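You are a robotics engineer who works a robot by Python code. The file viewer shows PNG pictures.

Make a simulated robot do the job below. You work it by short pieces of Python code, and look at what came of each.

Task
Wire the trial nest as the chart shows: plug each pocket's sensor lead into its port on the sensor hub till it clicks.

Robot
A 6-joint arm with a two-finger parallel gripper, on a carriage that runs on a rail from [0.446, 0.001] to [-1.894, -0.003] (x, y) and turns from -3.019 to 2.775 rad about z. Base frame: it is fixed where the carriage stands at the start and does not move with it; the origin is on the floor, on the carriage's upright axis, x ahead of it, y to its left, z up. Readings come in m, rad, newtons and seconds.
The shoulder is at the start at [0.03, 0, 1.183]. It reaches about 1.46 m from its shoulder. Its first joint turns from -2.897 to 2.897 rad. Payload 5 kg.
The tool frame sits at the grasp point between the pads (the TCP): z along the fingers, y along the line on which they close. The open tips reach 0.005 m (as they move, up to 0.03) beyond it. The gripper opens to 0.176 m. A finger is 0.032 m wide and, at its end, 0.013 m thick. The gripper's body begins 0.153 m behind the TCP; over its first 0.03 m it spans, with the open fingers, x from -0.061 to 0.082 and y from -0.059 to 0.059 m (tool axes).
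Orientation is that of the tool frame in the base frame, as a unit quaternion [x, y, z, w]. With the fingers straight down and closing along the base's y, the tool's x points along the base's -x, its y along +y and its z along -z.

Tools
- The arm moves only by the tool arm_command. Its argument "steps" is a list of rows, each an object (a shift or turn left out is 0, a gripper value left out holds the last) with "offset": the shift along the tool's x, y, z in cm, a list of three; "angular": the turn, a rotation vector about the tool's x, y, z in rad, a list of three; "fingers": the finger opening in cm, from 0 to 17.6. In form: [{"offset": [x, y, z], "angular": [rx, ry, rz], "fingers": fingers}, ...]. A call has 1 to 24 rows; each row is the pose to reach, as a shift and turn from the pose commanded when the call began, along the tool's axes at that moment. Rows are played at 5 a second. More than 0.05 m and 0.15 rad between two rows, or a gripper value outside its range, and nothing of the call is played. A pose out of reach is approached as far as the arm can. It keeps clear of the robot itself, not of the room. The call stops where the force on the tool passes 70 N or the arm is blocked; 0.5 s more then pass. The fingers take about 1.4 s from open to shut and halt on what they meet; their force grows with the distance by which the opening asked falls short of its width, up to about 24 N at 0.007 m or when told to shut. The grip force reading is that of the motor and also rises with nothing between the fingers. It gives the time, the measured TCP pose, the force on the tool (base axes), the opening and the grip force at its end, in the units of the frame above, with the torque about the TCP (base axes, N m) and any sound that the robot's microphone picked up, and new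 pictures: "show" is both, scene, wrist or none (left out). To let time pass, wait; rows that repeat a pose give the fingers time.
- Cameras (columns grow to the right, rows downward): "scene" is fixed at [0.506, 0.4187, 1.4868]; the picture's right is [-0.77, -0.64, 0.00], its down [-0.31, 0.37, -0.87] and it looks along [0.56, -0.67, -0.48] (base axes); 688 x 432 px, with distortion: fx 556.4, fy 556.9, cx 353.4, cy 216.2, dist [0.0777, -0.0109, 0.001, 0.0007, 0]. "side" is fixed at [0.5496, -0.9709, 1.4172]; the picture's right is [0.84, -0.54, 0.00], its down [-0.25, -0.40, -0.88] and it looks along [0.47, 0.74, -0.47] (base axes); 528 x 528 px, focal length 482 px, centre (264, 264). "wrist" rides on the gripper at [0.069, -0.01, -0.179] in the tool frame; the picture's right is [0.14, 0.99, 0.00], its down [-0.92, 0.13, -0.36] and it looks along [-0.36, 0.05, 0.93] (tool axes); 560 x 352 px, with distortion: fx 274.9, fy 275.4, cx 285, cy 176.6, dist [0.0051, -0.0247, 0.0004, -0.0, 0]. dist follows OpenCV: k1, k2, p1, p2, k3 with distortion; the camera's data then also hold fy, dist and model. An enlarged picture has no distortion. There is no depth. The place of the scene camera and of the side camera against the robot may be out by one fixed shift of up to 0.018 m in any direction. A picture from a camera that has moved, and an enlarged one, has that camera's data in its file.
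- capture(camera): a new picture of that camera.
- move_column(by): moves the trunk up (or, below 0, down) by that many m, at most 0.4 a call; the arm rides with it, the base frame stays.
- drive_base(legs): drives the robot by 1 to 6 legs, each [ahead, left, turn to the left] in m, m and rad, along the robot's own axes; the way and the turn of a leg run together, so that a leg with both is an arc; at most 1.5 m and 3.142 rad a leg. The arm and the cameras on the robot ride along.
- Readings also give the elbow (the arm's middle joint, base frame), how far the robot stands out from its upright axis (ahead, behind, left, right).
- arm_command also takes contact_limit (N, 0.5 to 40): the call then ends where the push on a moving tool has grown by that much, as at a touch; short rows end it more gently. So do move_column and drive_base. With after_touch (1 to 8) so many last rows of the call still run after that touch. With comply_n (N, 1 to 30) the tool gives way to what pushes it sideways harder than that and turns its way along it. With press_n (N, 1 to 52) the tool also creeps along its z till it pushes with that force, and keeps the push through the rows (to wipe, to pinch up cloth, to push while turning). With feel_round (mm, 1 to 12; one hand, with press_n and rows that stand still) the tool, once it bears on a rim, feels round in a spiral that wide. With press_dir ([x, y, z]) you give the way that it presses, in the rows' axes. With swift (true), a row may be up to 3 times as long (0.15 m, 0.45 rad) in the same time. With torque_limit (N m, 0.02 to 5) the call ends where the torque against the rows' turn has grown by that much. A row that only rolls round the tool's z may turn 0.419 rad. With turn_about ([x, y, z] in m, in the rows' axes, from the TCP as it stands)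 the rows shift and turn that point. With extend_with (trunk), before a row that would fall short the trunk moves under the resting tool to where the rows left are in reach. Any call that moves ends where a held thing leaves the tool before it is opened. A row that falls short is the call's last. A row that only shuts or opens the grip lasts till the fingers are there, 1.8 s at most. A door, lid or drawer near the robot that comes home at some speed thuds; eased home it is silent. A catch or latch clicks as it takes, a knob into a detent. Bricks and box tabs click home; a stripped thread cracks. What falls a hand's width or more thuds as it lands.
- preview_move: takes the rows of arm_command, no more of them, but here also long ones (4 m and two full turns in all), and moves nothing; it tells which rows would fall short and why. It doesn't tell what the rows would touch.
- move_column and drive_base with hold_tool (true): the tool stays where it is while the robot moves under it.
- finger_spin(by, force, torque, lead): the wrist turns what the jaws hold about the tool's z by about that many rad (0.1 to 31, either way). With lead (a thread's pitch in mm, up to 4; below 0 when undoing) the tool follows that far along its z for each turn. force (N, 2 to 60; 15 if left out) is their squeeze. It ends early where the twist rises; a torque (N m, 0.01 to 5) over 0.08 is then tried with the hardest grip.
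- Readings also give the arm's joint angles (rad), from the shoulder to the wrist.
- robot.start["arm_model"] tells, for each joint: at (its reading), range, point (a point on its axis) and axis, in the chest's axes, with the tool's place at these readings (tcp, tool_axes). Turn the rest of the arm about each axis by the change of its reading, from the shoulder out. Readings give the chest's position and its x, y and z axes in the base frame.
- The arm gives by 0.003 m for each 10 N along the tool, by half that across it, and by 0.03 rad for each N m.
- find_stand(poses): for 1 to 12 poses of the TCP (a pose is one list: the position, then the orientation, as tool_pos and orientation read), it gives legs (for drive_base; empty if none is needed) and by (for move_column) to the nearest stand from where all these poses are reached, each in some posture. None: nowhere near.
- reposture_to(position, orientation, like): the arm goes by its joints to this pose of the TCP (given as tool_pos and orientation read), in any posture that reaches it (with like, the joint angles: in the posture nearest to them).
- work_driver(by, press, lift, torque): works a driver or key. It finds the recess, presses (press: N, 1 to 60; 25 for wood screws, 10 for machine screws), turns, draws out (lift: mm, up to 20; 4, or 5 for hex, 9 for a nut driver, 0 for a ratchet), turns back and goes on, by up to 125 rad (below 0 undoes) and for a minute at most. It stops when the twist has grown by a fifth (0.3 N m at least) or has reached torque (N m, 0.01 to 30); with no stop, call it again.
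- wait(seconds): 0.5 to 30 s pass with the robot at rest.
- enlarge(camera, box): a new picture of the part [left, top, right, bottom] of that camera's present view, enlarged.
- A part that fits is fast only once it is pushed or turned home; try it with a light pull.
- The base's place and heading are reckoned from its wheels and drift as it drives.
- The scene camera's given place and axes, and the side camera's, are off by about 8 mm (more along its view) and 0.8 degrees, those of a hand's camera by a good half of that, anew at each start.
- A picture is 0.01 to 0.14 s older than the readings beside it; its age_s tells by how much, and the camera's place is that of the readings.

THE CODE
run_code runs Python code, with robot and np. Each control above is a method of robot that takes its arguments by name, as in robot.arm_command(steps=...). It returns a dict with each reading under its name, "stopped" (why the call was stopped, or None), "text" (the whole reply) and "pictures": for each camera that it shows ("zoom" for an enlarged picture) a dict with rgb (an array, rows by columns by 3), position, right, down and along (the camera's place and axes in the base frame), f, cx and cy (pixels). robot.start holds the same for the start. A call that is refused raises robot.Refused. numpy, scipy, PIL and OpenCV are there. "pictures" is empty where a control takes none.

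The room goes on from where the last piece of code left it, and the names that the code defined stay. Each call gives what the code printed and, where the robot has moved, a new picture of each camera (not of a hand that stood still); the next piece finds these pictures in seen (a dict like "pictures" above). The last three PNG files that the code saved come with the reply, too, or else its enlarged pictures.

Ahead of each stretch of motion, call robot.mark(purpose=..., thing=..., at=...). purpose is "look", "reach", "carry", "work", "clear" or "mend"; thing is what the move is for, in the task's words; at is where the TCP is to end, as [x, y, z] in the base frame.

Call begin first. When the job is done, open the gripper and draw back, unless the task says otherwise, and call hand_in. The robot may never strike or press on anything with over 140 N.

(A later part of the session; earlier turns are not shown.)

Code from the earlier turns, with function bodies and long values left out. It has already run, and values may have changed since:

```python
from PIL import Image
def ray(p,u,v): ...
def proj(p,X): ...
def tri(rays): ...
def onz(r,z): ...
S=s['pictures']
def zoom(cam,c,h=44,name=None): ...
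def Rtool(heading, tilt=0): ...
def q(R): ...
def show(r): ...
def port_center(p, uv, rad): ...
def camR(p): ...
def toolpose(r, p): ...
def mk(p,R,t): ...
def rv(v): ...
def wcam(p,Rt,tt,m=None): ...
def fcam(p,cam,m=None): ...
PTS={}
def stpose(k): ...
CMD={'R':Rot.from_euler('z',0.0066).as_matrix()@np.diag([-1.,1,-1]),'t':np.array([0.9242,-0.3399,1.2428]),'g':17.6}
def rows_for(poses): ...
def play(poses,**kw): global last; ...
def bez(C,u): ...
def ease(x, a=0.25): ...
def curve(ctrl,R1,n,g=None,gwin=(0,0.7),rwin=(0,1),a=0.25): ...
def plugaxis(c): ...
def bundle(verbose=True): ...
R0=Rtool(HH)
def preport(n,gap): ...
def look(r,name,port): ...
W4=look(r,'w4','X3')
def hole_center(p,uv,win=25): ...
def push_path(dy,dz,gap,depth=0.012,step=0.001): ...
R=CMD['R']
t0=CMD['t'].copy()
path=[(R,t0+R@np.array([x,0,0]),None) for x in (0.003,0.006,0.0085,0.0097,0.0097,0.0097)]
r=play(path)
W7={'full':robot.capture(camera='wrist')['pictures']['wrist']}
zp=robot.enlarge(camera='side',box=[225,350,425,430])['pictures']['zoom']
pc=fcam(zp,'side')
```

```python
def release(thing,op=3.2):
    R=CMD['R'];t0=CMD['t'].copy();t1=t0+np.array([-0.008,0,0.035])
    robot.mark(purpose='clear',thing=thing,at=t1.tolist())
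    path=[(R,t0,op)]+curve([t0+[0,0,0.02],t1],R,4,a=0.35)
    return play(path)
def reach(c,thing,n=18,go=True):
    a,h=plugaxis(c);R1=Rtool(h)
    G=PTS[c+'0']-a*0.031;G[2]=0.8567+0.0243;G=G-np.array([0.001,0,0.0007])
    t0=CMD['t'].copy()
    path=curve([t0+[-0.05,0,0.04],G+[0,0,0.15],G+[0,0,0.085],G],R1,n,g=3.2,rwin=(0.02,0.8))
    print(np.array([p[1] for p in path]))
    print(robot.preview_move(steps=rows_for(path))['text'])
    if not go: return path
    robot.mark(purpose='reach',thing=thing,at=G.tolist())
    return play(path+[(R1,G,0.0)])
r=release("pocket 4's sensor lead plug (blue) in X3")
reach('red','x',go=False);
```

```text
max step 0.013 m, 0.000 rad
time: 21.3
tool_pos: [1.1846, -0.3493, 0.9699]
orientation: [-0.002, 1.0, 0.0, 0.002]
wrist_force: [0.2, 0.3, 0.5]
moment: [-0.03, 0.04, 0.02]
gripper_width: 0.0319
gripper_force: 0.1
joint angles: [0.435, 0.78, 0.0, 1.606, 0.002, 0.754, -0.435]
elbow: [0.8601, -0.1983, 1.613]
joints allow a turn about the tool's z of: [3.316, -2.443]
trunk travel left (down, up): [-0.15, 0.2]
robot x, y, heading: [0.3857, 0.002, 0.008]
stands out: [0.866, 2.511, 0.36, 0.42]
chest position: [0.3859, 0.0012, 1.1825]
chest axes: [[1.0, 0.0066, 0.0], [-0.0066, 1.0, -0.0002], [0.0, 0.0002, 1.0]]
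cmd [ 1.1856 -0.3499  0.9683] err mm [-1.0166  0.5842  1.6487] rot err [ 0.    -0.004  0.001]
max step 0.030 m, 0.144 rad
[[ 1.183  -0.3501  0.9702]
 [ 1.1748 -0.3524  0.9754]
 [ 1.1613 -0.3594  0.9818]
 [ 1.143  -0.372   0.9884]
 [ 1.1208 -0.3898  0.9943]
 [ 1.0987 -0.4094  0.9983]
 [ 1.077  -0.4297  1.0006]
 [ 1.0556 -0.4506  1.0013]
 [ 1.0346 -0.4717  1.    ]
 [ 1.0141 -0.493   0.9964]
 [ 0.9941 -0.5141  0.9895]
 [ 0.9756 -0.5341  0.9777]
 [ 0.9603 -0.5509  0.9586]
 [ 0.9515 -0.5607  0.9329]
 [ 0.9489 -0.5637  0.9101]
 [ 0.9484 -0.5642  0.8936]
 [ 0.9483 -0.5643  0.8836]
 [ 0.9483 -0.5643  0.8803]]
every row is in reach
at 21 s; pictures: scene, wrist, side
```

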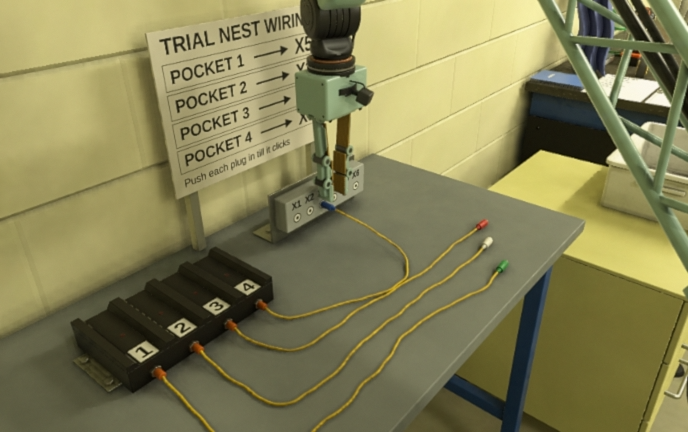

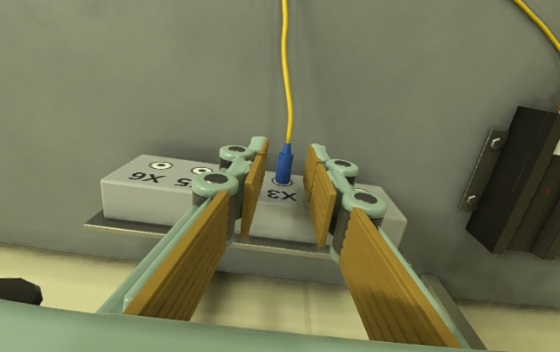

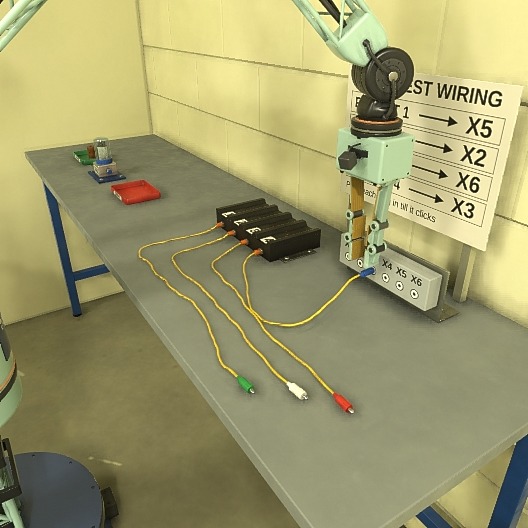

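```python
r=reach('red',"pocket 3's sensor lead plug (red)")
def lookgrip(r):
    W={'r':r}
    W['full']=robot.capture(camera='wrist')['pictures']['wrist']
    W['pose']=toolpose(r,W['full'])
    W['plug']=zoom('wrist',(284,184),44)
    X=W['pose'][1]+[0,0,-0.02]
    W['side']=zoom('side',proj(fcam(S['side'],'side'),X),44)
    W['scene']=zoom('scene',proj(fcam(S['scene'],'scene'),X),36)
    Rt,tt=W['pose']
    for nm,T in(('tip',[-0.0307,0,0.0243]),('rear',[0.017,0,0.0238])):
        Xw=tt+Rt@np.array(T)
        print(nm,'expected px wrist',proj(wcam(W['plug'],Rt,tt),Xw),'side',proj(fcam(W['side'],'side'),Xw),'scene',proj(fcam(W['scene'],'scene'),Xw))
    return W
G2=lookgrip(r)
```

```text
max step 0.030 m, 0.144 rad
[[ 1.183  -0.3501  0.9702]
 [ 1.1748 -0.3524  0.9754]
 [ 1.1613 -0.3594  0.9818]
 [ 1.143  -0.372   0.9884]
 [ 1.1208 -0.3898  0.9943]
 [ 1.0987 -0.4094  0.9983]
 [ 1.077  -0.4297  1.0006]
 [ 1.0556 -0.4506  1.0013]
 [ 1.0346 -0.4717  1.    ]
 [ 1.0141 -0.493   0.9964]
 [ 0.9941 -0.5141  0.9895]
 [ 0.9756 -0.5341  0.9777]
 [ 0.9603 -0.5509  0.9586]
 [ 0.9515 -0.5607  0.9329]
 [ 0.9489 -0.5637  0.9101]
 [ 0.9484 -0.5642  0.8936]
 [ 0.9483 -0.5643  0.8836]
 [ 0.9483 -0.5643  0.8803]]
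every row is in reach
time: 26.0
tool_pos: [0.9495, -0.5637, 0.8803]
orientation: [0.724, 0.69, -0.001, -0.001]
wrist_force: [0.1, 0.0, 0.1]
moment: [0.01, -0.01, -0.01]
gripper_width: 0.0136
gripper_force: 23.6
joint angles: [0.822, 0.812, 0.0, 1.805, -0.003, 0.525, 0.805]
elbow: [0.7613, -0.3654, 1.5964]
joints allow a turn about the tool's z of: [2.094, -3.84]
trunk travel left (down, up): [-0.15, 0.2]
robot x, y, heading: [0.3857, 0.002, 0.008]
stands out: [0.63, 2.511, 0.36, 0.641]
chest position: [0.3859, 0.001, 1.1825]
chest axes: [[1.0, 0.0067, 0.0], [-0.0067, 1.0, 0.0], [0.0, 0.0, 1.0]]
cmd [ 0.9483 -0.5643  0.8803] err mm [1.1581 0.5835 0.    ] rot err [ 0.0001  0.0028 -0.0007]
tip expected px wrist [269.3581 227.0758] side [337.7185 351.7697] scene [387.487  198.0221]
rear expected px wrist [302.8041   7.1805] side [223.436  234.7918] scene [318.8436 246.3518]
at 26 s; pictures: scene, wrist, side, 073_zoom.png, 074_zoom.png, 075_zoom.png
```

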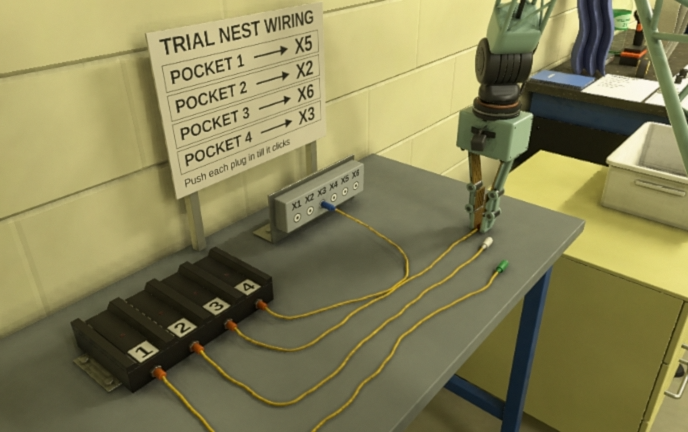

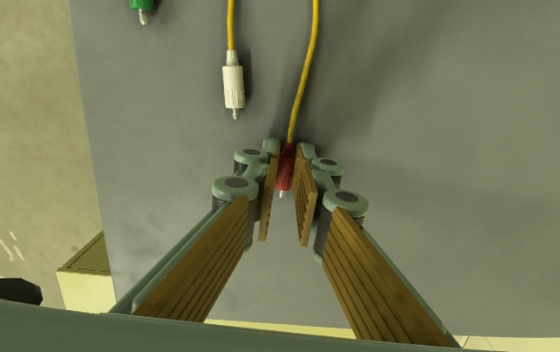

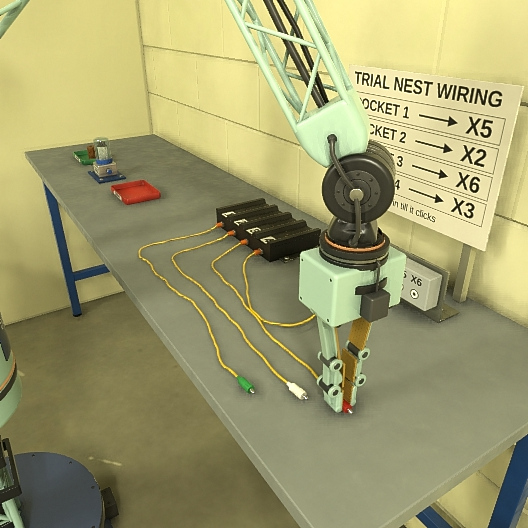

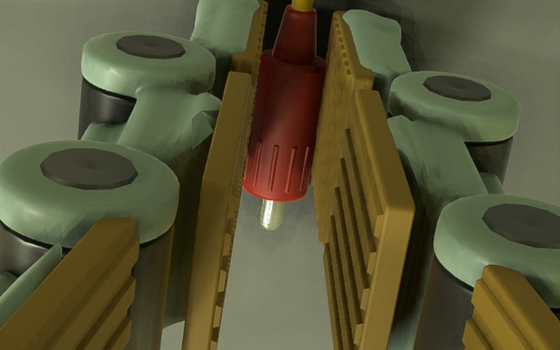

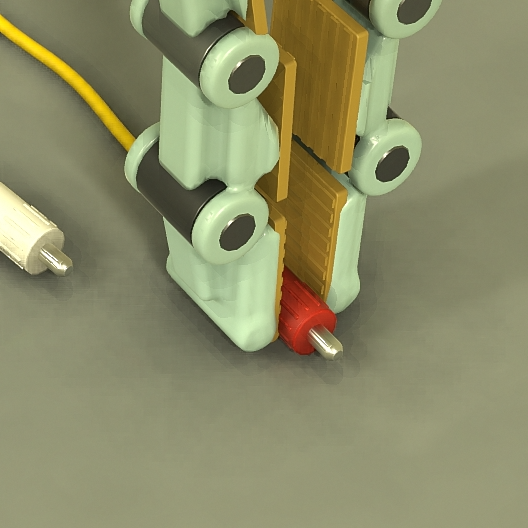

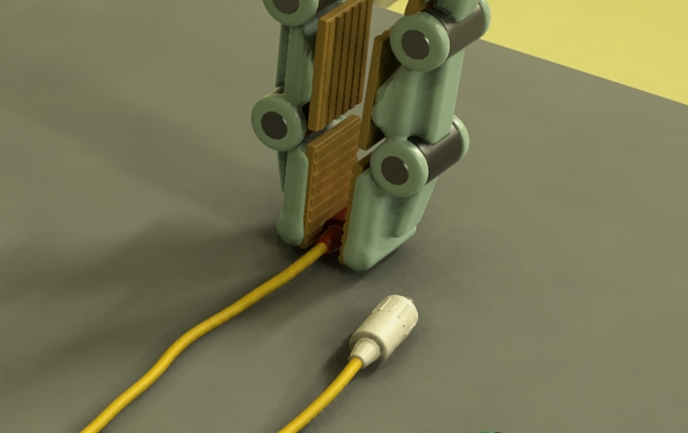

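```python
def carry(port,thing,tipz,n=17,ctrl=None,go=True,gap=0.012):
    pre=np.array([PTS[port][0]-0.031-gap-0.001,PTS[port][1]-0.0010,PTS[port][2]+tipz-0.0004])
    t0=CMD['t']
    c=ctrl(t0,pre) if ctrl else [t0+[0,0,0.12],pre+[-0.12,-0.04,0.05],pre+[-0.05,0,0.0]]
    path=curve(c+[pre],R0,n,rwin=(0.06,0.92))
    print(np.array([p[1] for p in path]))
    print(robot.preview_move(steps=rows_for(path))['text'])
    if not go: return path
    robot.mark(purpose='carry',thing=thing,at=pre.tolist())
    return play(path)
r=carry('X6',"pocket 3's sensor lead plug (red) to port X6",0.0238)
P2=look(r,'p2','X6')
def measure(W,port):
    Rt,tt=W['pose'];pc=wcam(W['plug'],Rt,tt)
    uv=proj(pc,PTS[port]);c,ar=hole_center(W['plug'],uv,win=16)
    o,d=ray(pc,*c);X=o+d*(PTS[port][2]-o[2])/d[2]
    print('pred px',uv,'seen',c,ar,'| port in tool: by pose',Rt.T@(PTS[port]-tt),'by ray at port height',Rt.T@(X-tt))
    for nm,T in(('tip',[-0.0307,0,0.0243]),('rear',[0.017,0,0.0238])):
        Xw=tt+Rt@np.array(T)
        print(nm,'expected px wrist',proj(pc,Xw),'side',proj(fcam(W['side'],'side'),Xw),'scene',proj(fcam(W['scene'],'scene'),Xw))
measure(P2,'X6')
```

```text
max step 0.024 m, 0.139 rad
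[[ 0.9484 -0.5643  0.8831]
 [ 0.9487 -0.5641  0.8915]
 [ 0.9503 -0.5631  0.9055]
 [ 0.9554 -0.5602  0.9243]
 [ 0.9668 -0.5536  0.9439]
 [ 0.9836 -0.5439  0.9577]
 [ 1.0034 -0.5327  0.9648]
 [ 1.0242 -0.5211  0.9667]
 [ 1.0452 -0.5098  0.9649]
 [ 1.0661 -0.499   0.9608]
 [ 1.087  -0.4889  0.955 ]
 [ 1.1081 -0.4797  0.9483]
 [ 1.1293 -0.4717  0.9413]
 [ 1.1476 -0.4666  0.9361]
 [ 1.1612 -0.4642  0.9334]
 [ 1.1696 -0.4635  0.9326]
 [ 1.1724 -0.4635  0.9326]]
every row is in reach
time: 29.9
tool_pos: [1.1728, -0.4635, 0.9319]
orientation: [-0.002, 1.0, 0.0, 0.001]
wrist_force: [-0.3, 0.1, 0.0]
moment: [-0.02, -0.07, -0.01]
gripper_width: 0.0139
gripper_force: 23.9
joint angles: [0.559, 0.869, 0.0, 1.492, 0.003, 0.78, -0.557]
elbow: [0.8638, -0.2737, 1.5686]
joints allow a turn about the tool's z of: [3.491, -2.443]
trunk travel left (down, up): [-0.15, 0.2]
robot x, y, heading: [0.3857, 0.002, 0.008]
stands out: [0.855, 2.511, 0.36, 0.539]
chest position: [0.3861, 0.0009, 1.1825]
chest axes: [[1.0, 0.0066, -0.0001], [-0.0066, 1.0, 0.0001], [0.0001, -0.0001, 1.0]]
cmd [ 1.1724 -0.4635  0.9326] err mm [ 0.4109 -0.0023 -0.6776] rot err [ 0.    -0.002  0.001]
pred px [261.4694 285.3935] seen [260.1457 281.3473] 357 | port in tool: by pose [-0.0437  0.0001  0.0227] by ray at port height [-0.0428 -0.0003  0.0227]
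tip expected px wrist [269.3581 227.0758] side [278.1949 267.8003] scene [330.0306 220.2194]
rear expected px wrist [302.8041   7.1805] side [171.3616 310.5853] scene [430.3578 255.8104]
at 30 s; pictures: scene, wrist, side, 080_zoom.png, 081_zoom.png, 082_zoom.png
```

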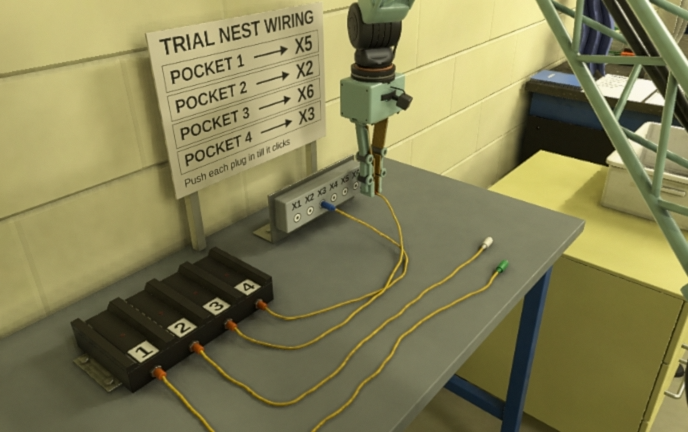

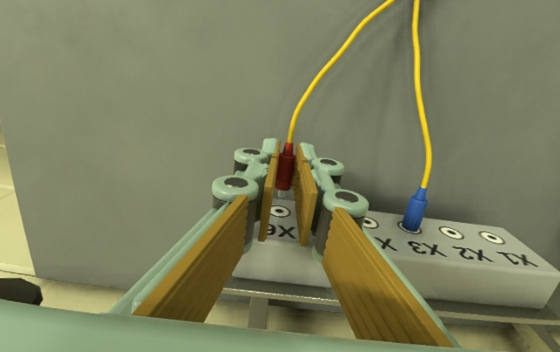

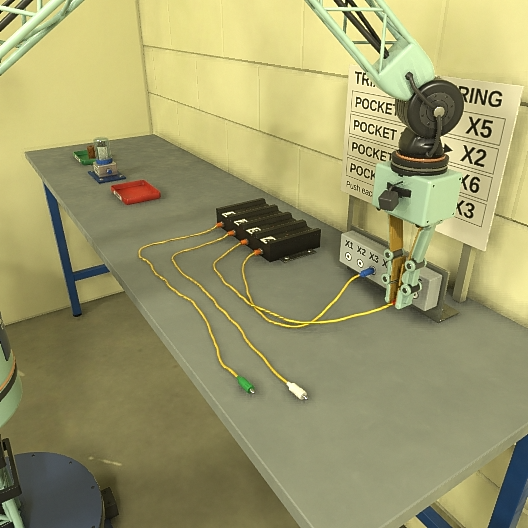

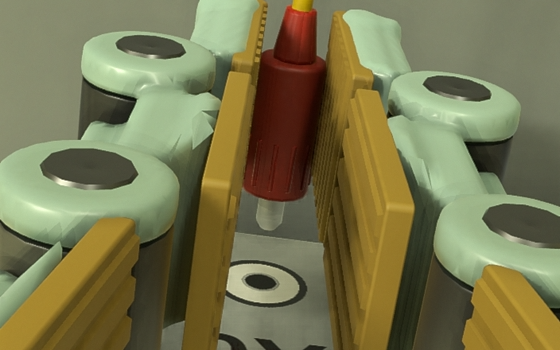

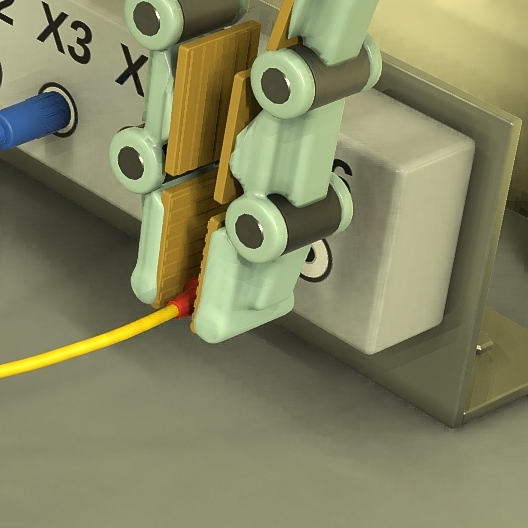

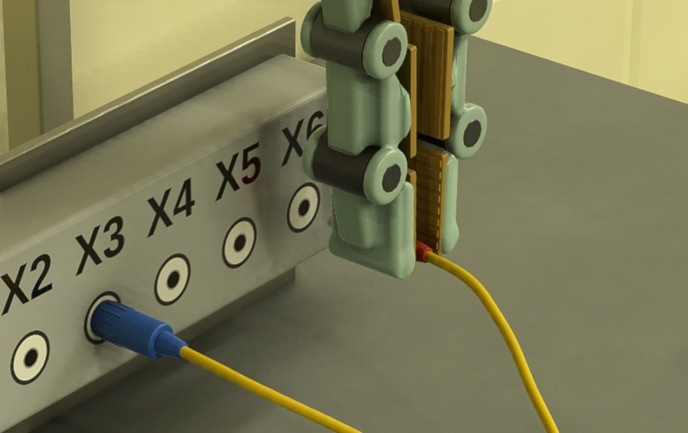

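```python
def check(W,port,tipw,rearw,rears,rearc):
    Rt,tt=W['pose']
    rs=[ray(fcam(W['side'],'side'),*rears),ray(fcam(W['scene'],'scene'),*rearc)]
    X,e=tri(rs);print('rear (fixed cams) - port',(X-PTS[port])*1000,e,'in tool',Rt.T@(X-tt))
    o,d=ray(wcam(W['plug'],np.eye(3),np.zeros(3)),*tipw);print('tip in tool',o+d*(0.024-o[2])/d[2])
    o,d=ray(wcam(W['plug'],np.eye(3),np.zeros(3)),*rearw);print('rear in tool',o+d*(0.024-o[2])/d[2])
check(W4,'X3',(268.5,226.5),(302,6),(166,307),(437,266))
check(P2,'X6',(269.5,231),(302,11),(176,310),(429,255))
Image.fromarray(P2['side']['rgb']).crop((130,260,230,350)).resize((800,720),Image.BICUBIC).save('a.png')
Image.fromarray(P2['scene']['rgb']).crop((380,210,480,300)).resize((800,720),Image.BICUBIC).save('b.png')
```

```text
rear (fixed cams) - port [-63.0728   0.1968  -0.1747] [0.3, 0.3] in tool [ 0.0173 -0.0007  0.0238]
tip in tool [-0.0305 -0.0002  0.024 ]
rear in tool [ 0.0172 -0.0002  0.024 ]
rear (fixed cams) - port [-59.5155  -0.9285  -1.2036] [0.2, 0.2] in tool [ 0.0158 -0.0006  0.0239]
tip in tool [-0.0315  0.0001  0.024 ]
rear in tool [ 0.0162 -0.      0.024 ]
at 30 s; pictures: a.png, b.png
```

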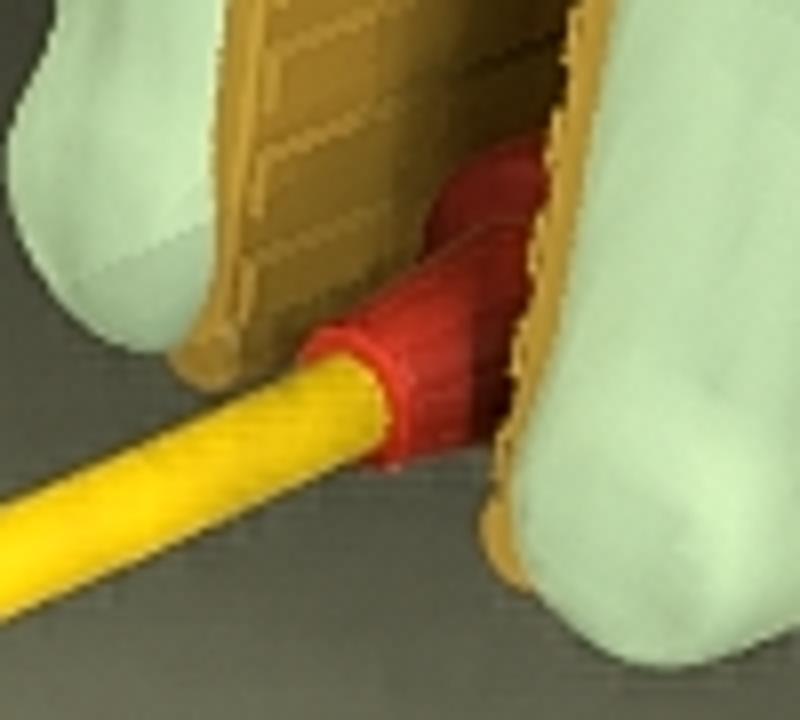

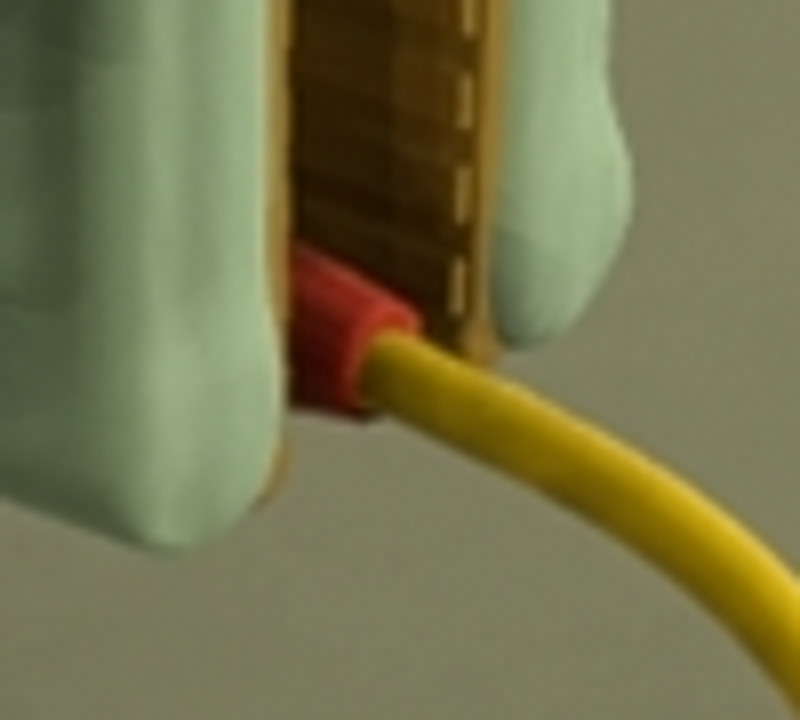

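```python
path=push_path(-0.0003,-0.0011,0.0113,depth=0.018,step=0.0015)
print(len(path),path[-1][1])
robot.mark(purpose='work',thing="pocket 3's sensor lead plug (red) into port X6",at=[1.196,-0.4635,0.9333])
r=play(path,contact_limit=25)
I2=look(r,'i2','X6')
```

```text
17 [ 1.2017 -0.4637  0.9337]
time: 33.5
tool_pos: [1.1948, -0.4631, 0.9354]
orientation: [-0.001, 1.0, 0.001, -0.008]
wrist_force: [-17.6, 3.5, -1.0]
moment: [0.06, 0.39, 0.09]
gripper_width: 0.0136
gripper_force: 23.3
joint angles: [0.541, 0.899, 0.0, 1.417, -0.009, 0.843, -0.532]
elbow: [0.8757, -0.2711, 1.5532]
joints allow a turn about the tool's z of: [3.491, -2.443]
trunk travel left (down, up): [-0.15, 0.2]
robot x, y, heading: [0.3855, 0.002, 0.008]
stands out: [0.883, 2.51, 0.36, 0.537]
chest position: [0.3858, 0.0019, 1.1833]
chest axes: [[1.0, 0.0064, 0.0004], [-0.0064, 1.0, -0.0001], [-0.0004, 0.0001, 1.0]]
heard: snap
cmd [ 1.2017 -0.4637  0.9337] err mm [-6.8898  0.6098  1.7224] rot err [ 0.002  0.016 -0.001]
at 34 s; pictures: scene, wrist, side, 086_zoom.png, 087_zoom.png, 088_zoom.png
```

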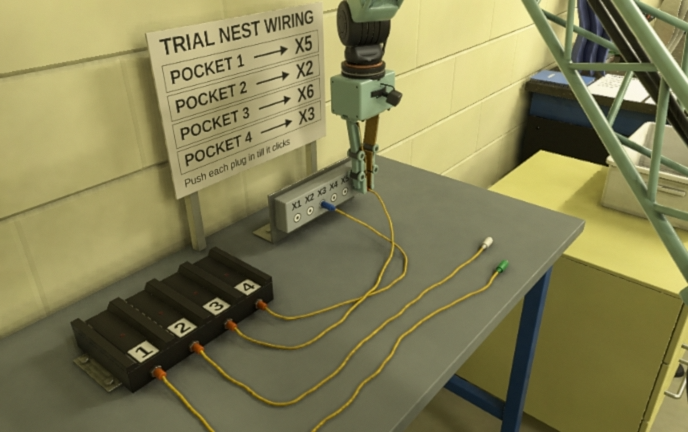

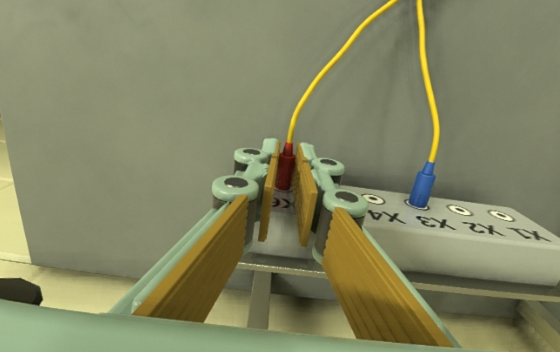

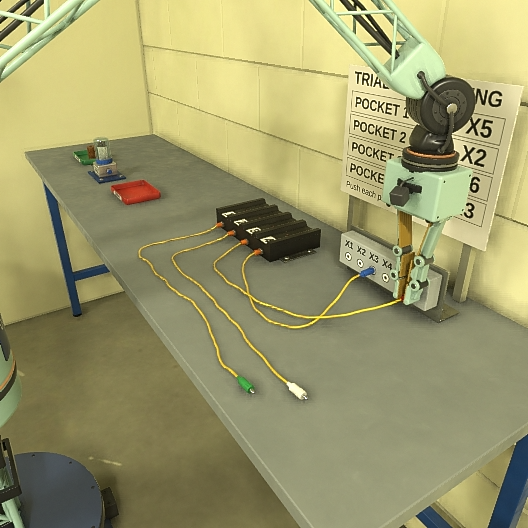

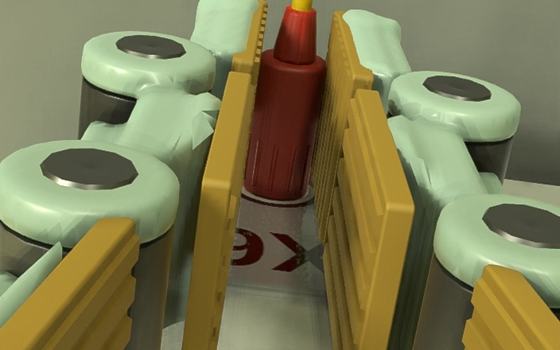

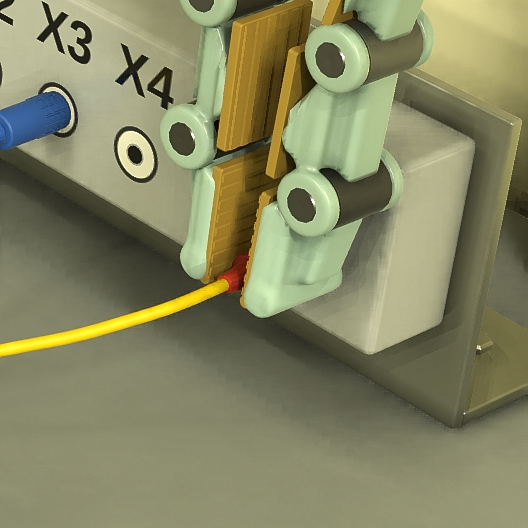

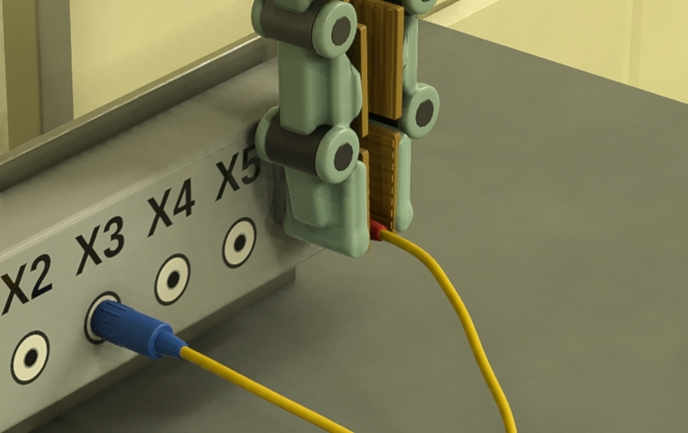

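```python
def pull(thing,F):
    R=CMD['R'];t0=CMD['t'].copy();b=(F+4.0)/2450
    path=[(R,t0+R@np.array([b*x,0,0]),None) for x in (0.3,0.62,0.88,1,1,1)]
    robot.mark(purpose='work',thing=thing,at=path[-1][1].tolist())
    r=play(path)
    return r,zoom('wrist',(284,184),44)
r,zz=pull("pocket 3's sensor lead plug (red): light pull check in X6",17.6)
zp=robot.enlarge(camera='side',box=[225,350,425,430])['pictures']['zoom']
```

```text
time: 34.8
tool_pos: [1.1944, -0.4631, 0.9349]
orientation: [-0.003, 1.0, -0.001, 0.001]
wrist_force: [7.2, 3.5, -4.5]
mean force: [6.42, 2.33, -3.44]
moment: [0.06, -0.09, 0.09]
gripper_width: 0.0136
gripper_force: 23.4
joint angles: [0.545, 0.888, 0.0, 1.438, 0.0, 0.812, -0.543]
elbow: [0.8725, -0.2705, 1.557]
joints allow a turn about the tool's z of: [3.491, -2.443]
trunk travel left (down, up): [-0.15, 0.2]
robot x, y, heading: [0.3858, 0.002, 0.008]
stands out: [0.876, 2.511, 0.36, 0.537]
chest position: [0.3865, 0.0014, 1.1825]
chest axes: [[1.0, 0.007, -0.0003], [-0.007, 1.0, 0.0], [0.0003, 0.0, 1.0]]
cmd [ 1.1929 -0.4637  0.9337] err mm [1.5264 0.6362 1.2224] rot err [-0.002 -0.002  0.003]
at 35 s; pictures: scene, wrist, side, 091_zoom.png, 092_zoom.png
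```

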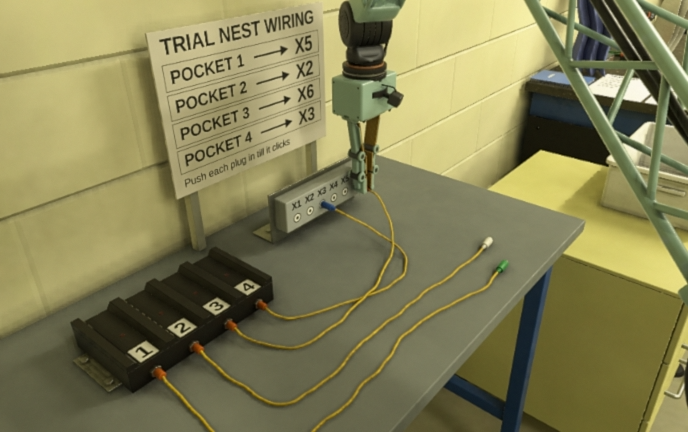

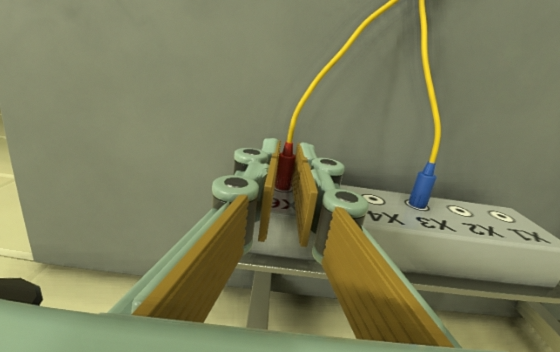

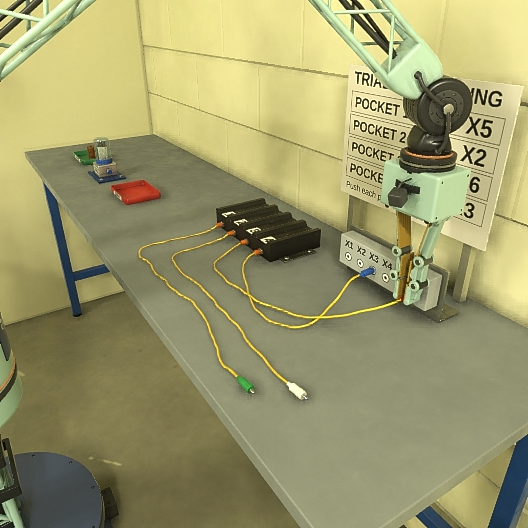

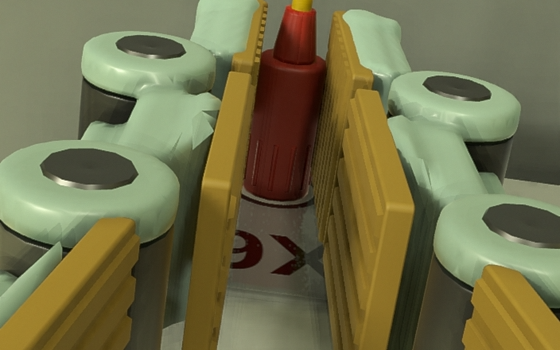

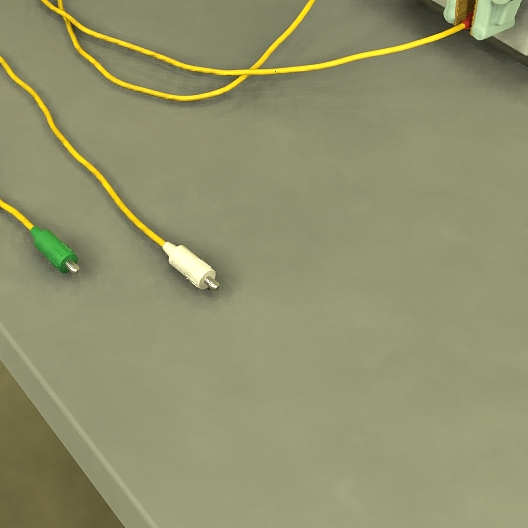

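```python
r=release("pocket 3's sensor lead plug (red) in X6")
r=reach('white',"pocket 2's sensor lead plug (white)",n=18)
G3=lookgrip(r)
```

```text
max step 0.013 m, 0.000 rad
time: 37.5
tool_pos: [1.1869, -0.4644, 0.9687]
orientation: [-0.003, 1.0, -0.001, 0.001]
wrist_force: [0.4, -0.7, -0.1]
moment: [-0.01, -0.01, 0.02]
gripper_width: 0.0316
gripper_force: 0.0
joint angles: [0.55, 0.845, 0.0, 1.45, 0.0, 0.841, -0.55]
elbow: [0.8574, -0.2632, 1.5767]
joints allow a turn about the tool's z of: [3.491, -2.443]
trunk travel left (down, up): [-0.15, 0.2]
robot x, y, heading: [0.3857, 0.002, 0.008]
stands out: [0.867, 2.511, 0.36, 0.537]
chest position: [0.386, 0.0015, 1.1825]
chest axes: [[1.0, 0.0067, 0.0001], [-0.0067, 1.0, -0.0001], [-0.0001, 0.0001, 1.0]]
cmd [ 1.1849 -0.4637  0.9687] err mm [ 2.0264 -0.6638  0.0224] rot err [-0.002 -0.002  0.003]
max step 0.027 m, 0.131 rad
[[ 1.1824 -0.4638  0.9705]
 [ 1.1747 -0.4641  0.9752]
 [ 1.1609 -0.4653  0.9814]
 [ 1.1408 -0.4675  0.9879]
 [ 1.1152 -0.4707  0.994 ]
 [ 1.0885 -0.4743  0.9983]
 [ 1.0617 -0.4782  1.0008]
 [ 1.0347 -0.4823  1.0015]
 [ 1.0078 -0.4864  1.0001]
 [ 0.9812 -0.4906  0.9959]
 [ 0.9554 -0.4948  0.9879]
 [ 0.9323 -0.4986  0.9743]
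 [ 0.915  -0.5014  0.9535]
 [ 0.9064 -0.5029  0.9286]
 [ 0.9039 -0.5033  0.9076]
 [ 0.9034 -0.5034  0.8924]
 [ 0.9034 -0.5034  0.8833]
 [ 0.9034 -0.5034  0.8803]]
every row is in reach
time: 42.1
tool_pos: [0.9029, -0.5025, 0.8807]
orientation: [0.672, 0.741, 0.0, -0.003]
wrist_force: [0.3, 0.5, -0.6]
moment: [-0.02, 0.0, 0.02]
gripper_width: 0.0138
gripper_force: 23.4
joint angles: [0.808, 0.749, 0.0, 1.986, -0.002, 0.412, 0.674]
elbow: [0.7437, -0.3386, 1.6264]
joints allow a turn about the tool's z of: [2.269, -3.665]
trunk travel left (down, up): [-0.15, 0.2]
robot x, y, heading: [0.3857, 0.002, 0.008]
stands out: [0.586, 2.511, 0.36, 0.579]
chest position: [0.3861, 0.0014, 1.1825]
chest axes: [[1.0, 0.0067, 0.0], [-0.0067, 1.0, 0.0], [0.0, 0.0, 1.0]]
cmd [ 0.9034 -0.5034  0.8803] err mm [-0.489   0.8808  0.4   ] rot err [ 0.004   0.0044 -0.0031]
tip expected px wrist [269.3581 227.0758] side [339.4381 339.1747] scene [378.1571 185.2267]
rear expected px wrist [302.8041   7.1805] side [221.6387 239.1219] scene [324.7964 245.5357]
at 42 s; pictures: scene, wrist, side, 098_zoom.png, 099_zoom.png, 100_zoom.png
```

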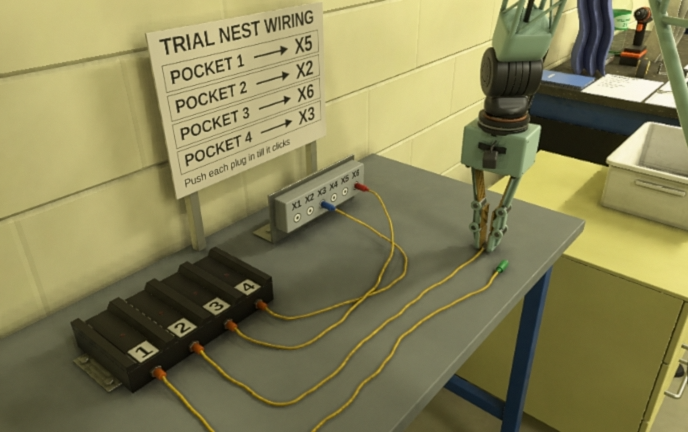

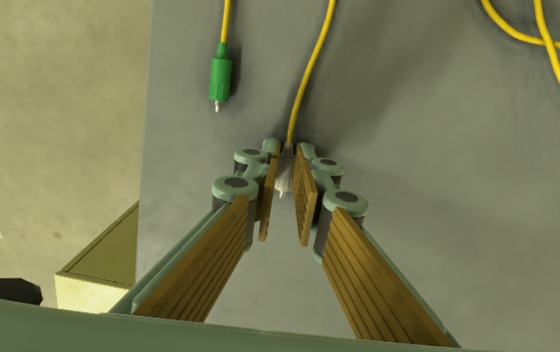

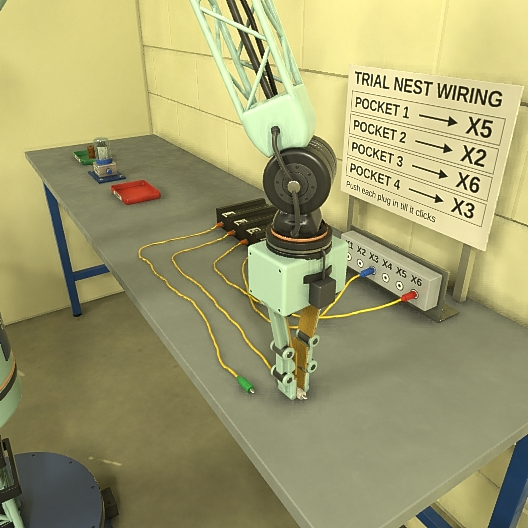

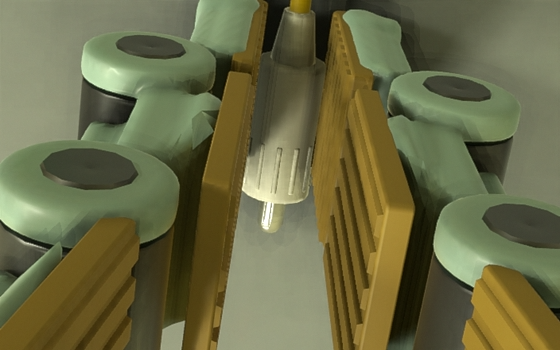

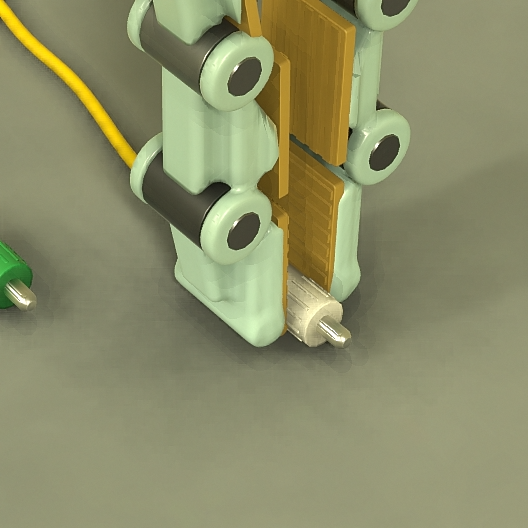

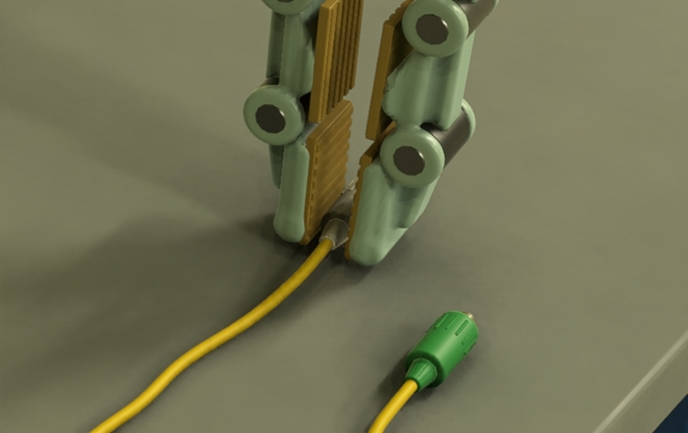

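```python
r=carry('X2',"pocket 2's sensor lead plug (white) to port X2",0.0242,n=18,gap=0.013,ctrl=lambda t0,pre:[t0+[0,0,0.16],pre+[-0.17,-0.01,0.13],pre+[-0.06,0,0.01]])
P3=look(r,'p3','X2')
measure(P3,'X2')
```

```text
max step 0.032 m, 0.119 rad
[[ 0.9034 -0.5033  0.8839]
 [ 0.9037 -0.5028  0.8947]
 [ 0.905  -0.5004  0.9124]
 [ 0.909  -0.4937  0.9363]
 [ 0.9176 -0.48    0.9631]
 [ 0.9309 -0.4605  0.9852]
 [ 0.9481 -0.4379  1.0003]
 [ 0.9684 -0.4141  1.0085]
 [ 0.9909 -0.391   1.0102]
 [ 1.015  -0.3699  1.0063]
 [ 1.0402 -0.3515  0.9979]
 [ 1.0661 -0.3363  0.9859]
 [ 1.0926 -0.3246  0.9715]
 [ 1.119  -0.3168  0.9563]
 [ 1.1408 -0.3131  0.9443]
 [ 1.1571 -0.3118  0.9369]
 [ 1.1674 -0.3115  0.9337]
 [ 1.1709 -0.3115  0.933 ]]
every row is in reach
time: 46.3
tool_pos: [1.171, -0.3108, 0.9331]
orientation: [0.0, 1.0, 0.001, -0.002]
wrist_force: [0.2, 0.5, -0.7]
moment: [-0.01, -0.01, 0.01]
gripper_width: 0.0138
gripper_force: 24.4
joint angles: [0.398, 0.791, 0.0, 1.686, 0.0, 0.67, -0.391]
elbow: [0.87, -0.1876, 1.6078]
joints allow a turn about the tool's z of: [3.316, -2.618]
trunk travel left (down, up): [-0.15, 0.2]
robot x, y, heading: [0.3857, 0.002, 0.008]
stands out: [0.855, 2.511, 0.36, 0.381]
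chest position: [0.386, 0.0014, 1.1825]
chest axes: [[1.0, 0.0067, 0.0001], [-0.0067, 1.0, 0.0], [-0.0001, 0.0, 1.0]]
cmd [ 1.1709 -0.3115  0.933 ] err mm [0.1065 0.7148 0.0929] rot err [ 0.002  0.004 -0.003]
pred px [260.0991 286.2815] seen [258.4971 285.1571] 350 | port in tool: by pose [-0.0446 -0.0001  0.0239] by ray at port height [-0.0444 -0.0005  0.0239]
tip expected px wrist [269.3581 227.0758] side [276.9579 269.4952] scene [330.1274 220.967 ]
rear expected px wrist [302.8041   7.1805] side [174.3945 302.5052] scene [433.644  263.2473]
at 46 s; pictures: scene, wrist, side, 105_zoom.png, 106_zoom.png, 107_zoom.png
```

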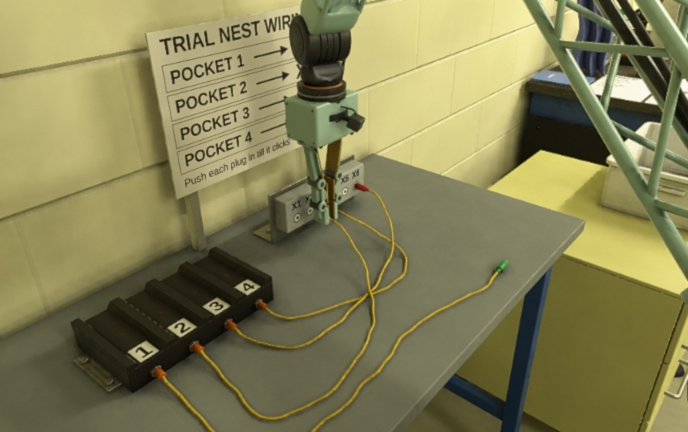

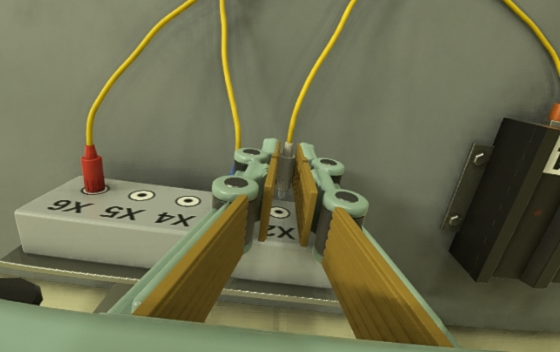

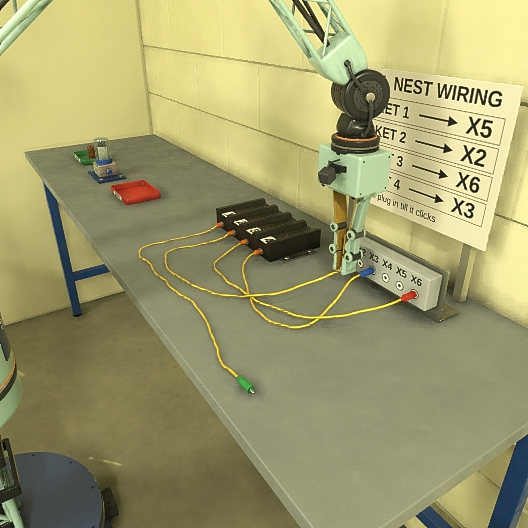

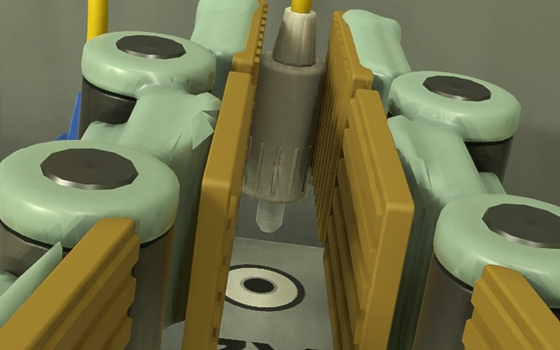

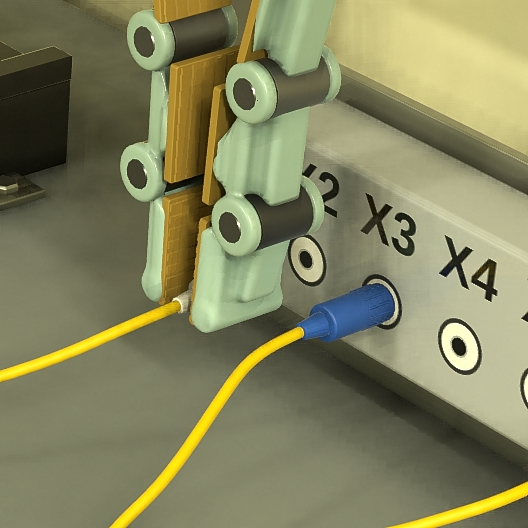

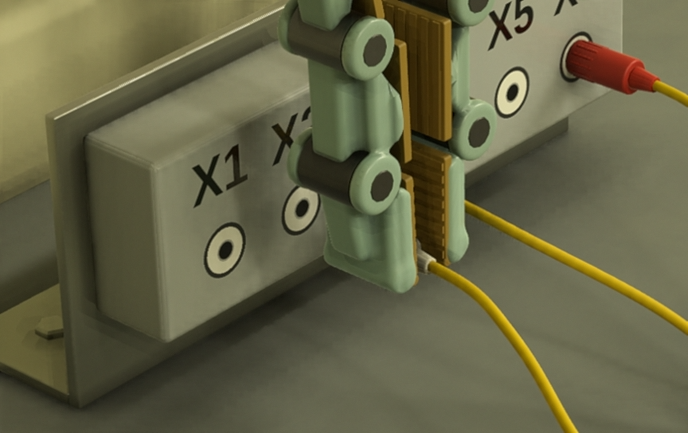

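```python
check(P3,'X2',(268.5,233),(301,12),(177,305),(430,265))
Image.fromarray(P3['side']['rgb']).crop((130,260,230,350)).resize((800,720),Image.BICUBIC).save('a.png')
Image.fromarray(P3['scene']['rgb']).crop((380,220,480,310)).resize((800,720),Image.BICUBIC).save('b.png')
```

```text
rear (fixed cams) - port [-60.1353   0.1981  -1.0163] [0.2, 0.2] in tool [0.0155 0.0001 0.0251]
tip in tool [-0.0319 -0.      0.024 ]
rear in tool [ 0.016  -0.0002  0.024 ]
at 46 s; pictures: a.png, b.png
```

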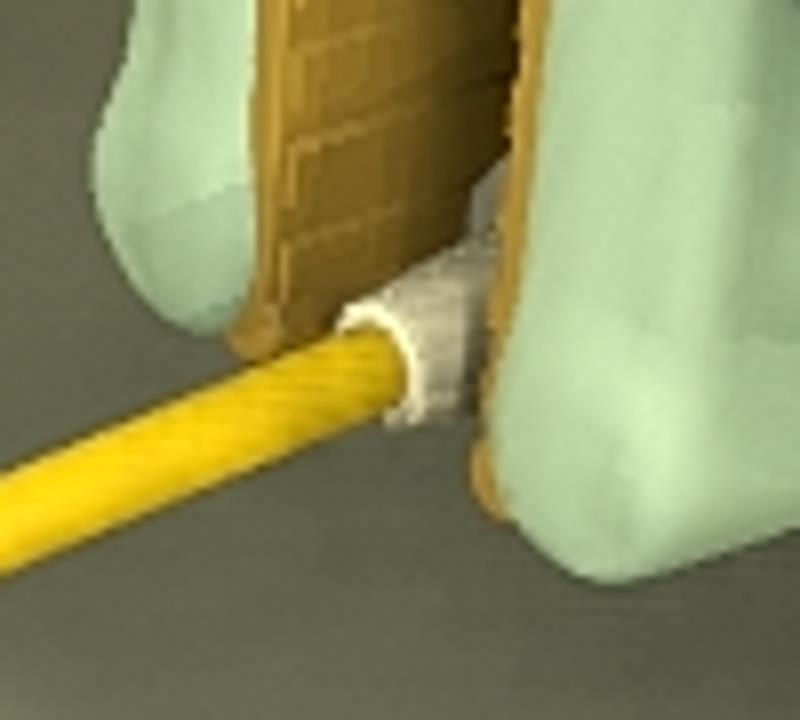

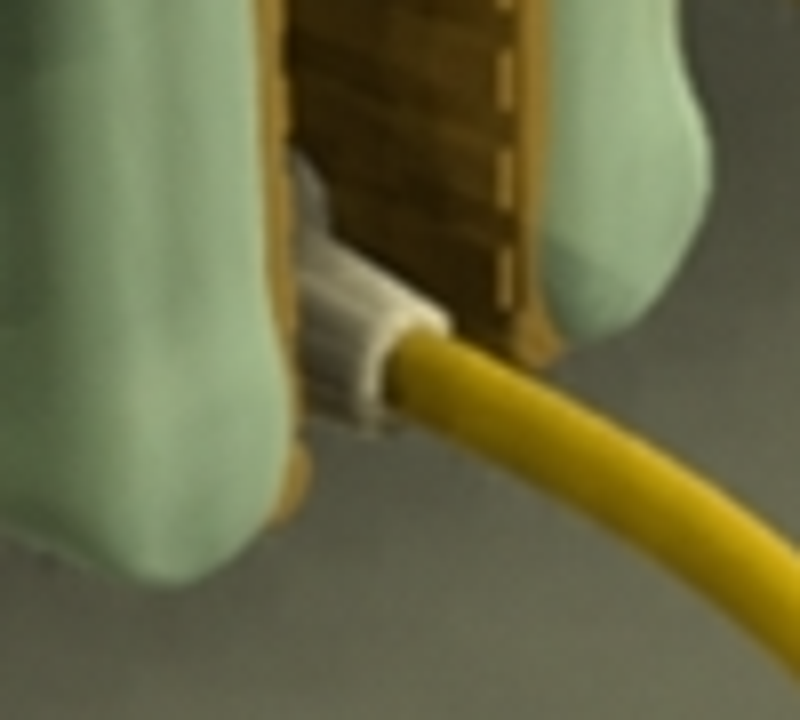

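```python
path=push_path(-0.0004,-0.0007,0.0125,depth=0.018,step=0.0015)
print(len(path),path[-1][1])
robot.mark(purpose='work',thing="pocket 2's sensor lead plug (white) into port X2",at=[1.195,-0.3112,0.9337])
r=play(path,contact_limit=25)
I3=look(r,'i3','X2')
```

```text
17 [ 1.2014 -0.3118  0.9337]
time: 49.9
tool_pos: [1.1935, -0.3106, 0.9343]
orientation: [0.0, 1.0, 0.003, -0.008]
wrist_force: [-16.4, 2.9, 2.8]
moment: [0.01, 0.23, 0.05]
gripper_width: 0.0138
gripper_force: 23.3
joint angles: [0.387, 0.819, 0.0, 1.614, -0.003, 0.726, -0.379]
elbow: [0.8849, -0.1859, 1.5949]
joints allow a turn about the tool's z of: [3.316, -2.618]
trunk travel left (down, up): [-0.15, 0.2]
robot x, y, heading: [0.3856, 0.002, 0.008]
stands out: [0.882, 2.511, 0.36, 0.382]
chest position: [0.3846, -0.0002, 1.1822]
chest axes: [[1.0, 0.0065, 0.0006], [-0.0065, 1.0, -0.0001], [-0.0006, 0.0001, 1.0]]
heard: snap
cmd [ 1.2014 -0.3118  0.9337] err mm [-7.8946  1.2233  0.5929] rot err [ 0.006  0.016 -0.003]
at 50 s; pictures: scene, wrist, side, 111_zoom.png, 112_zoom.png, 113_zoom.png
```

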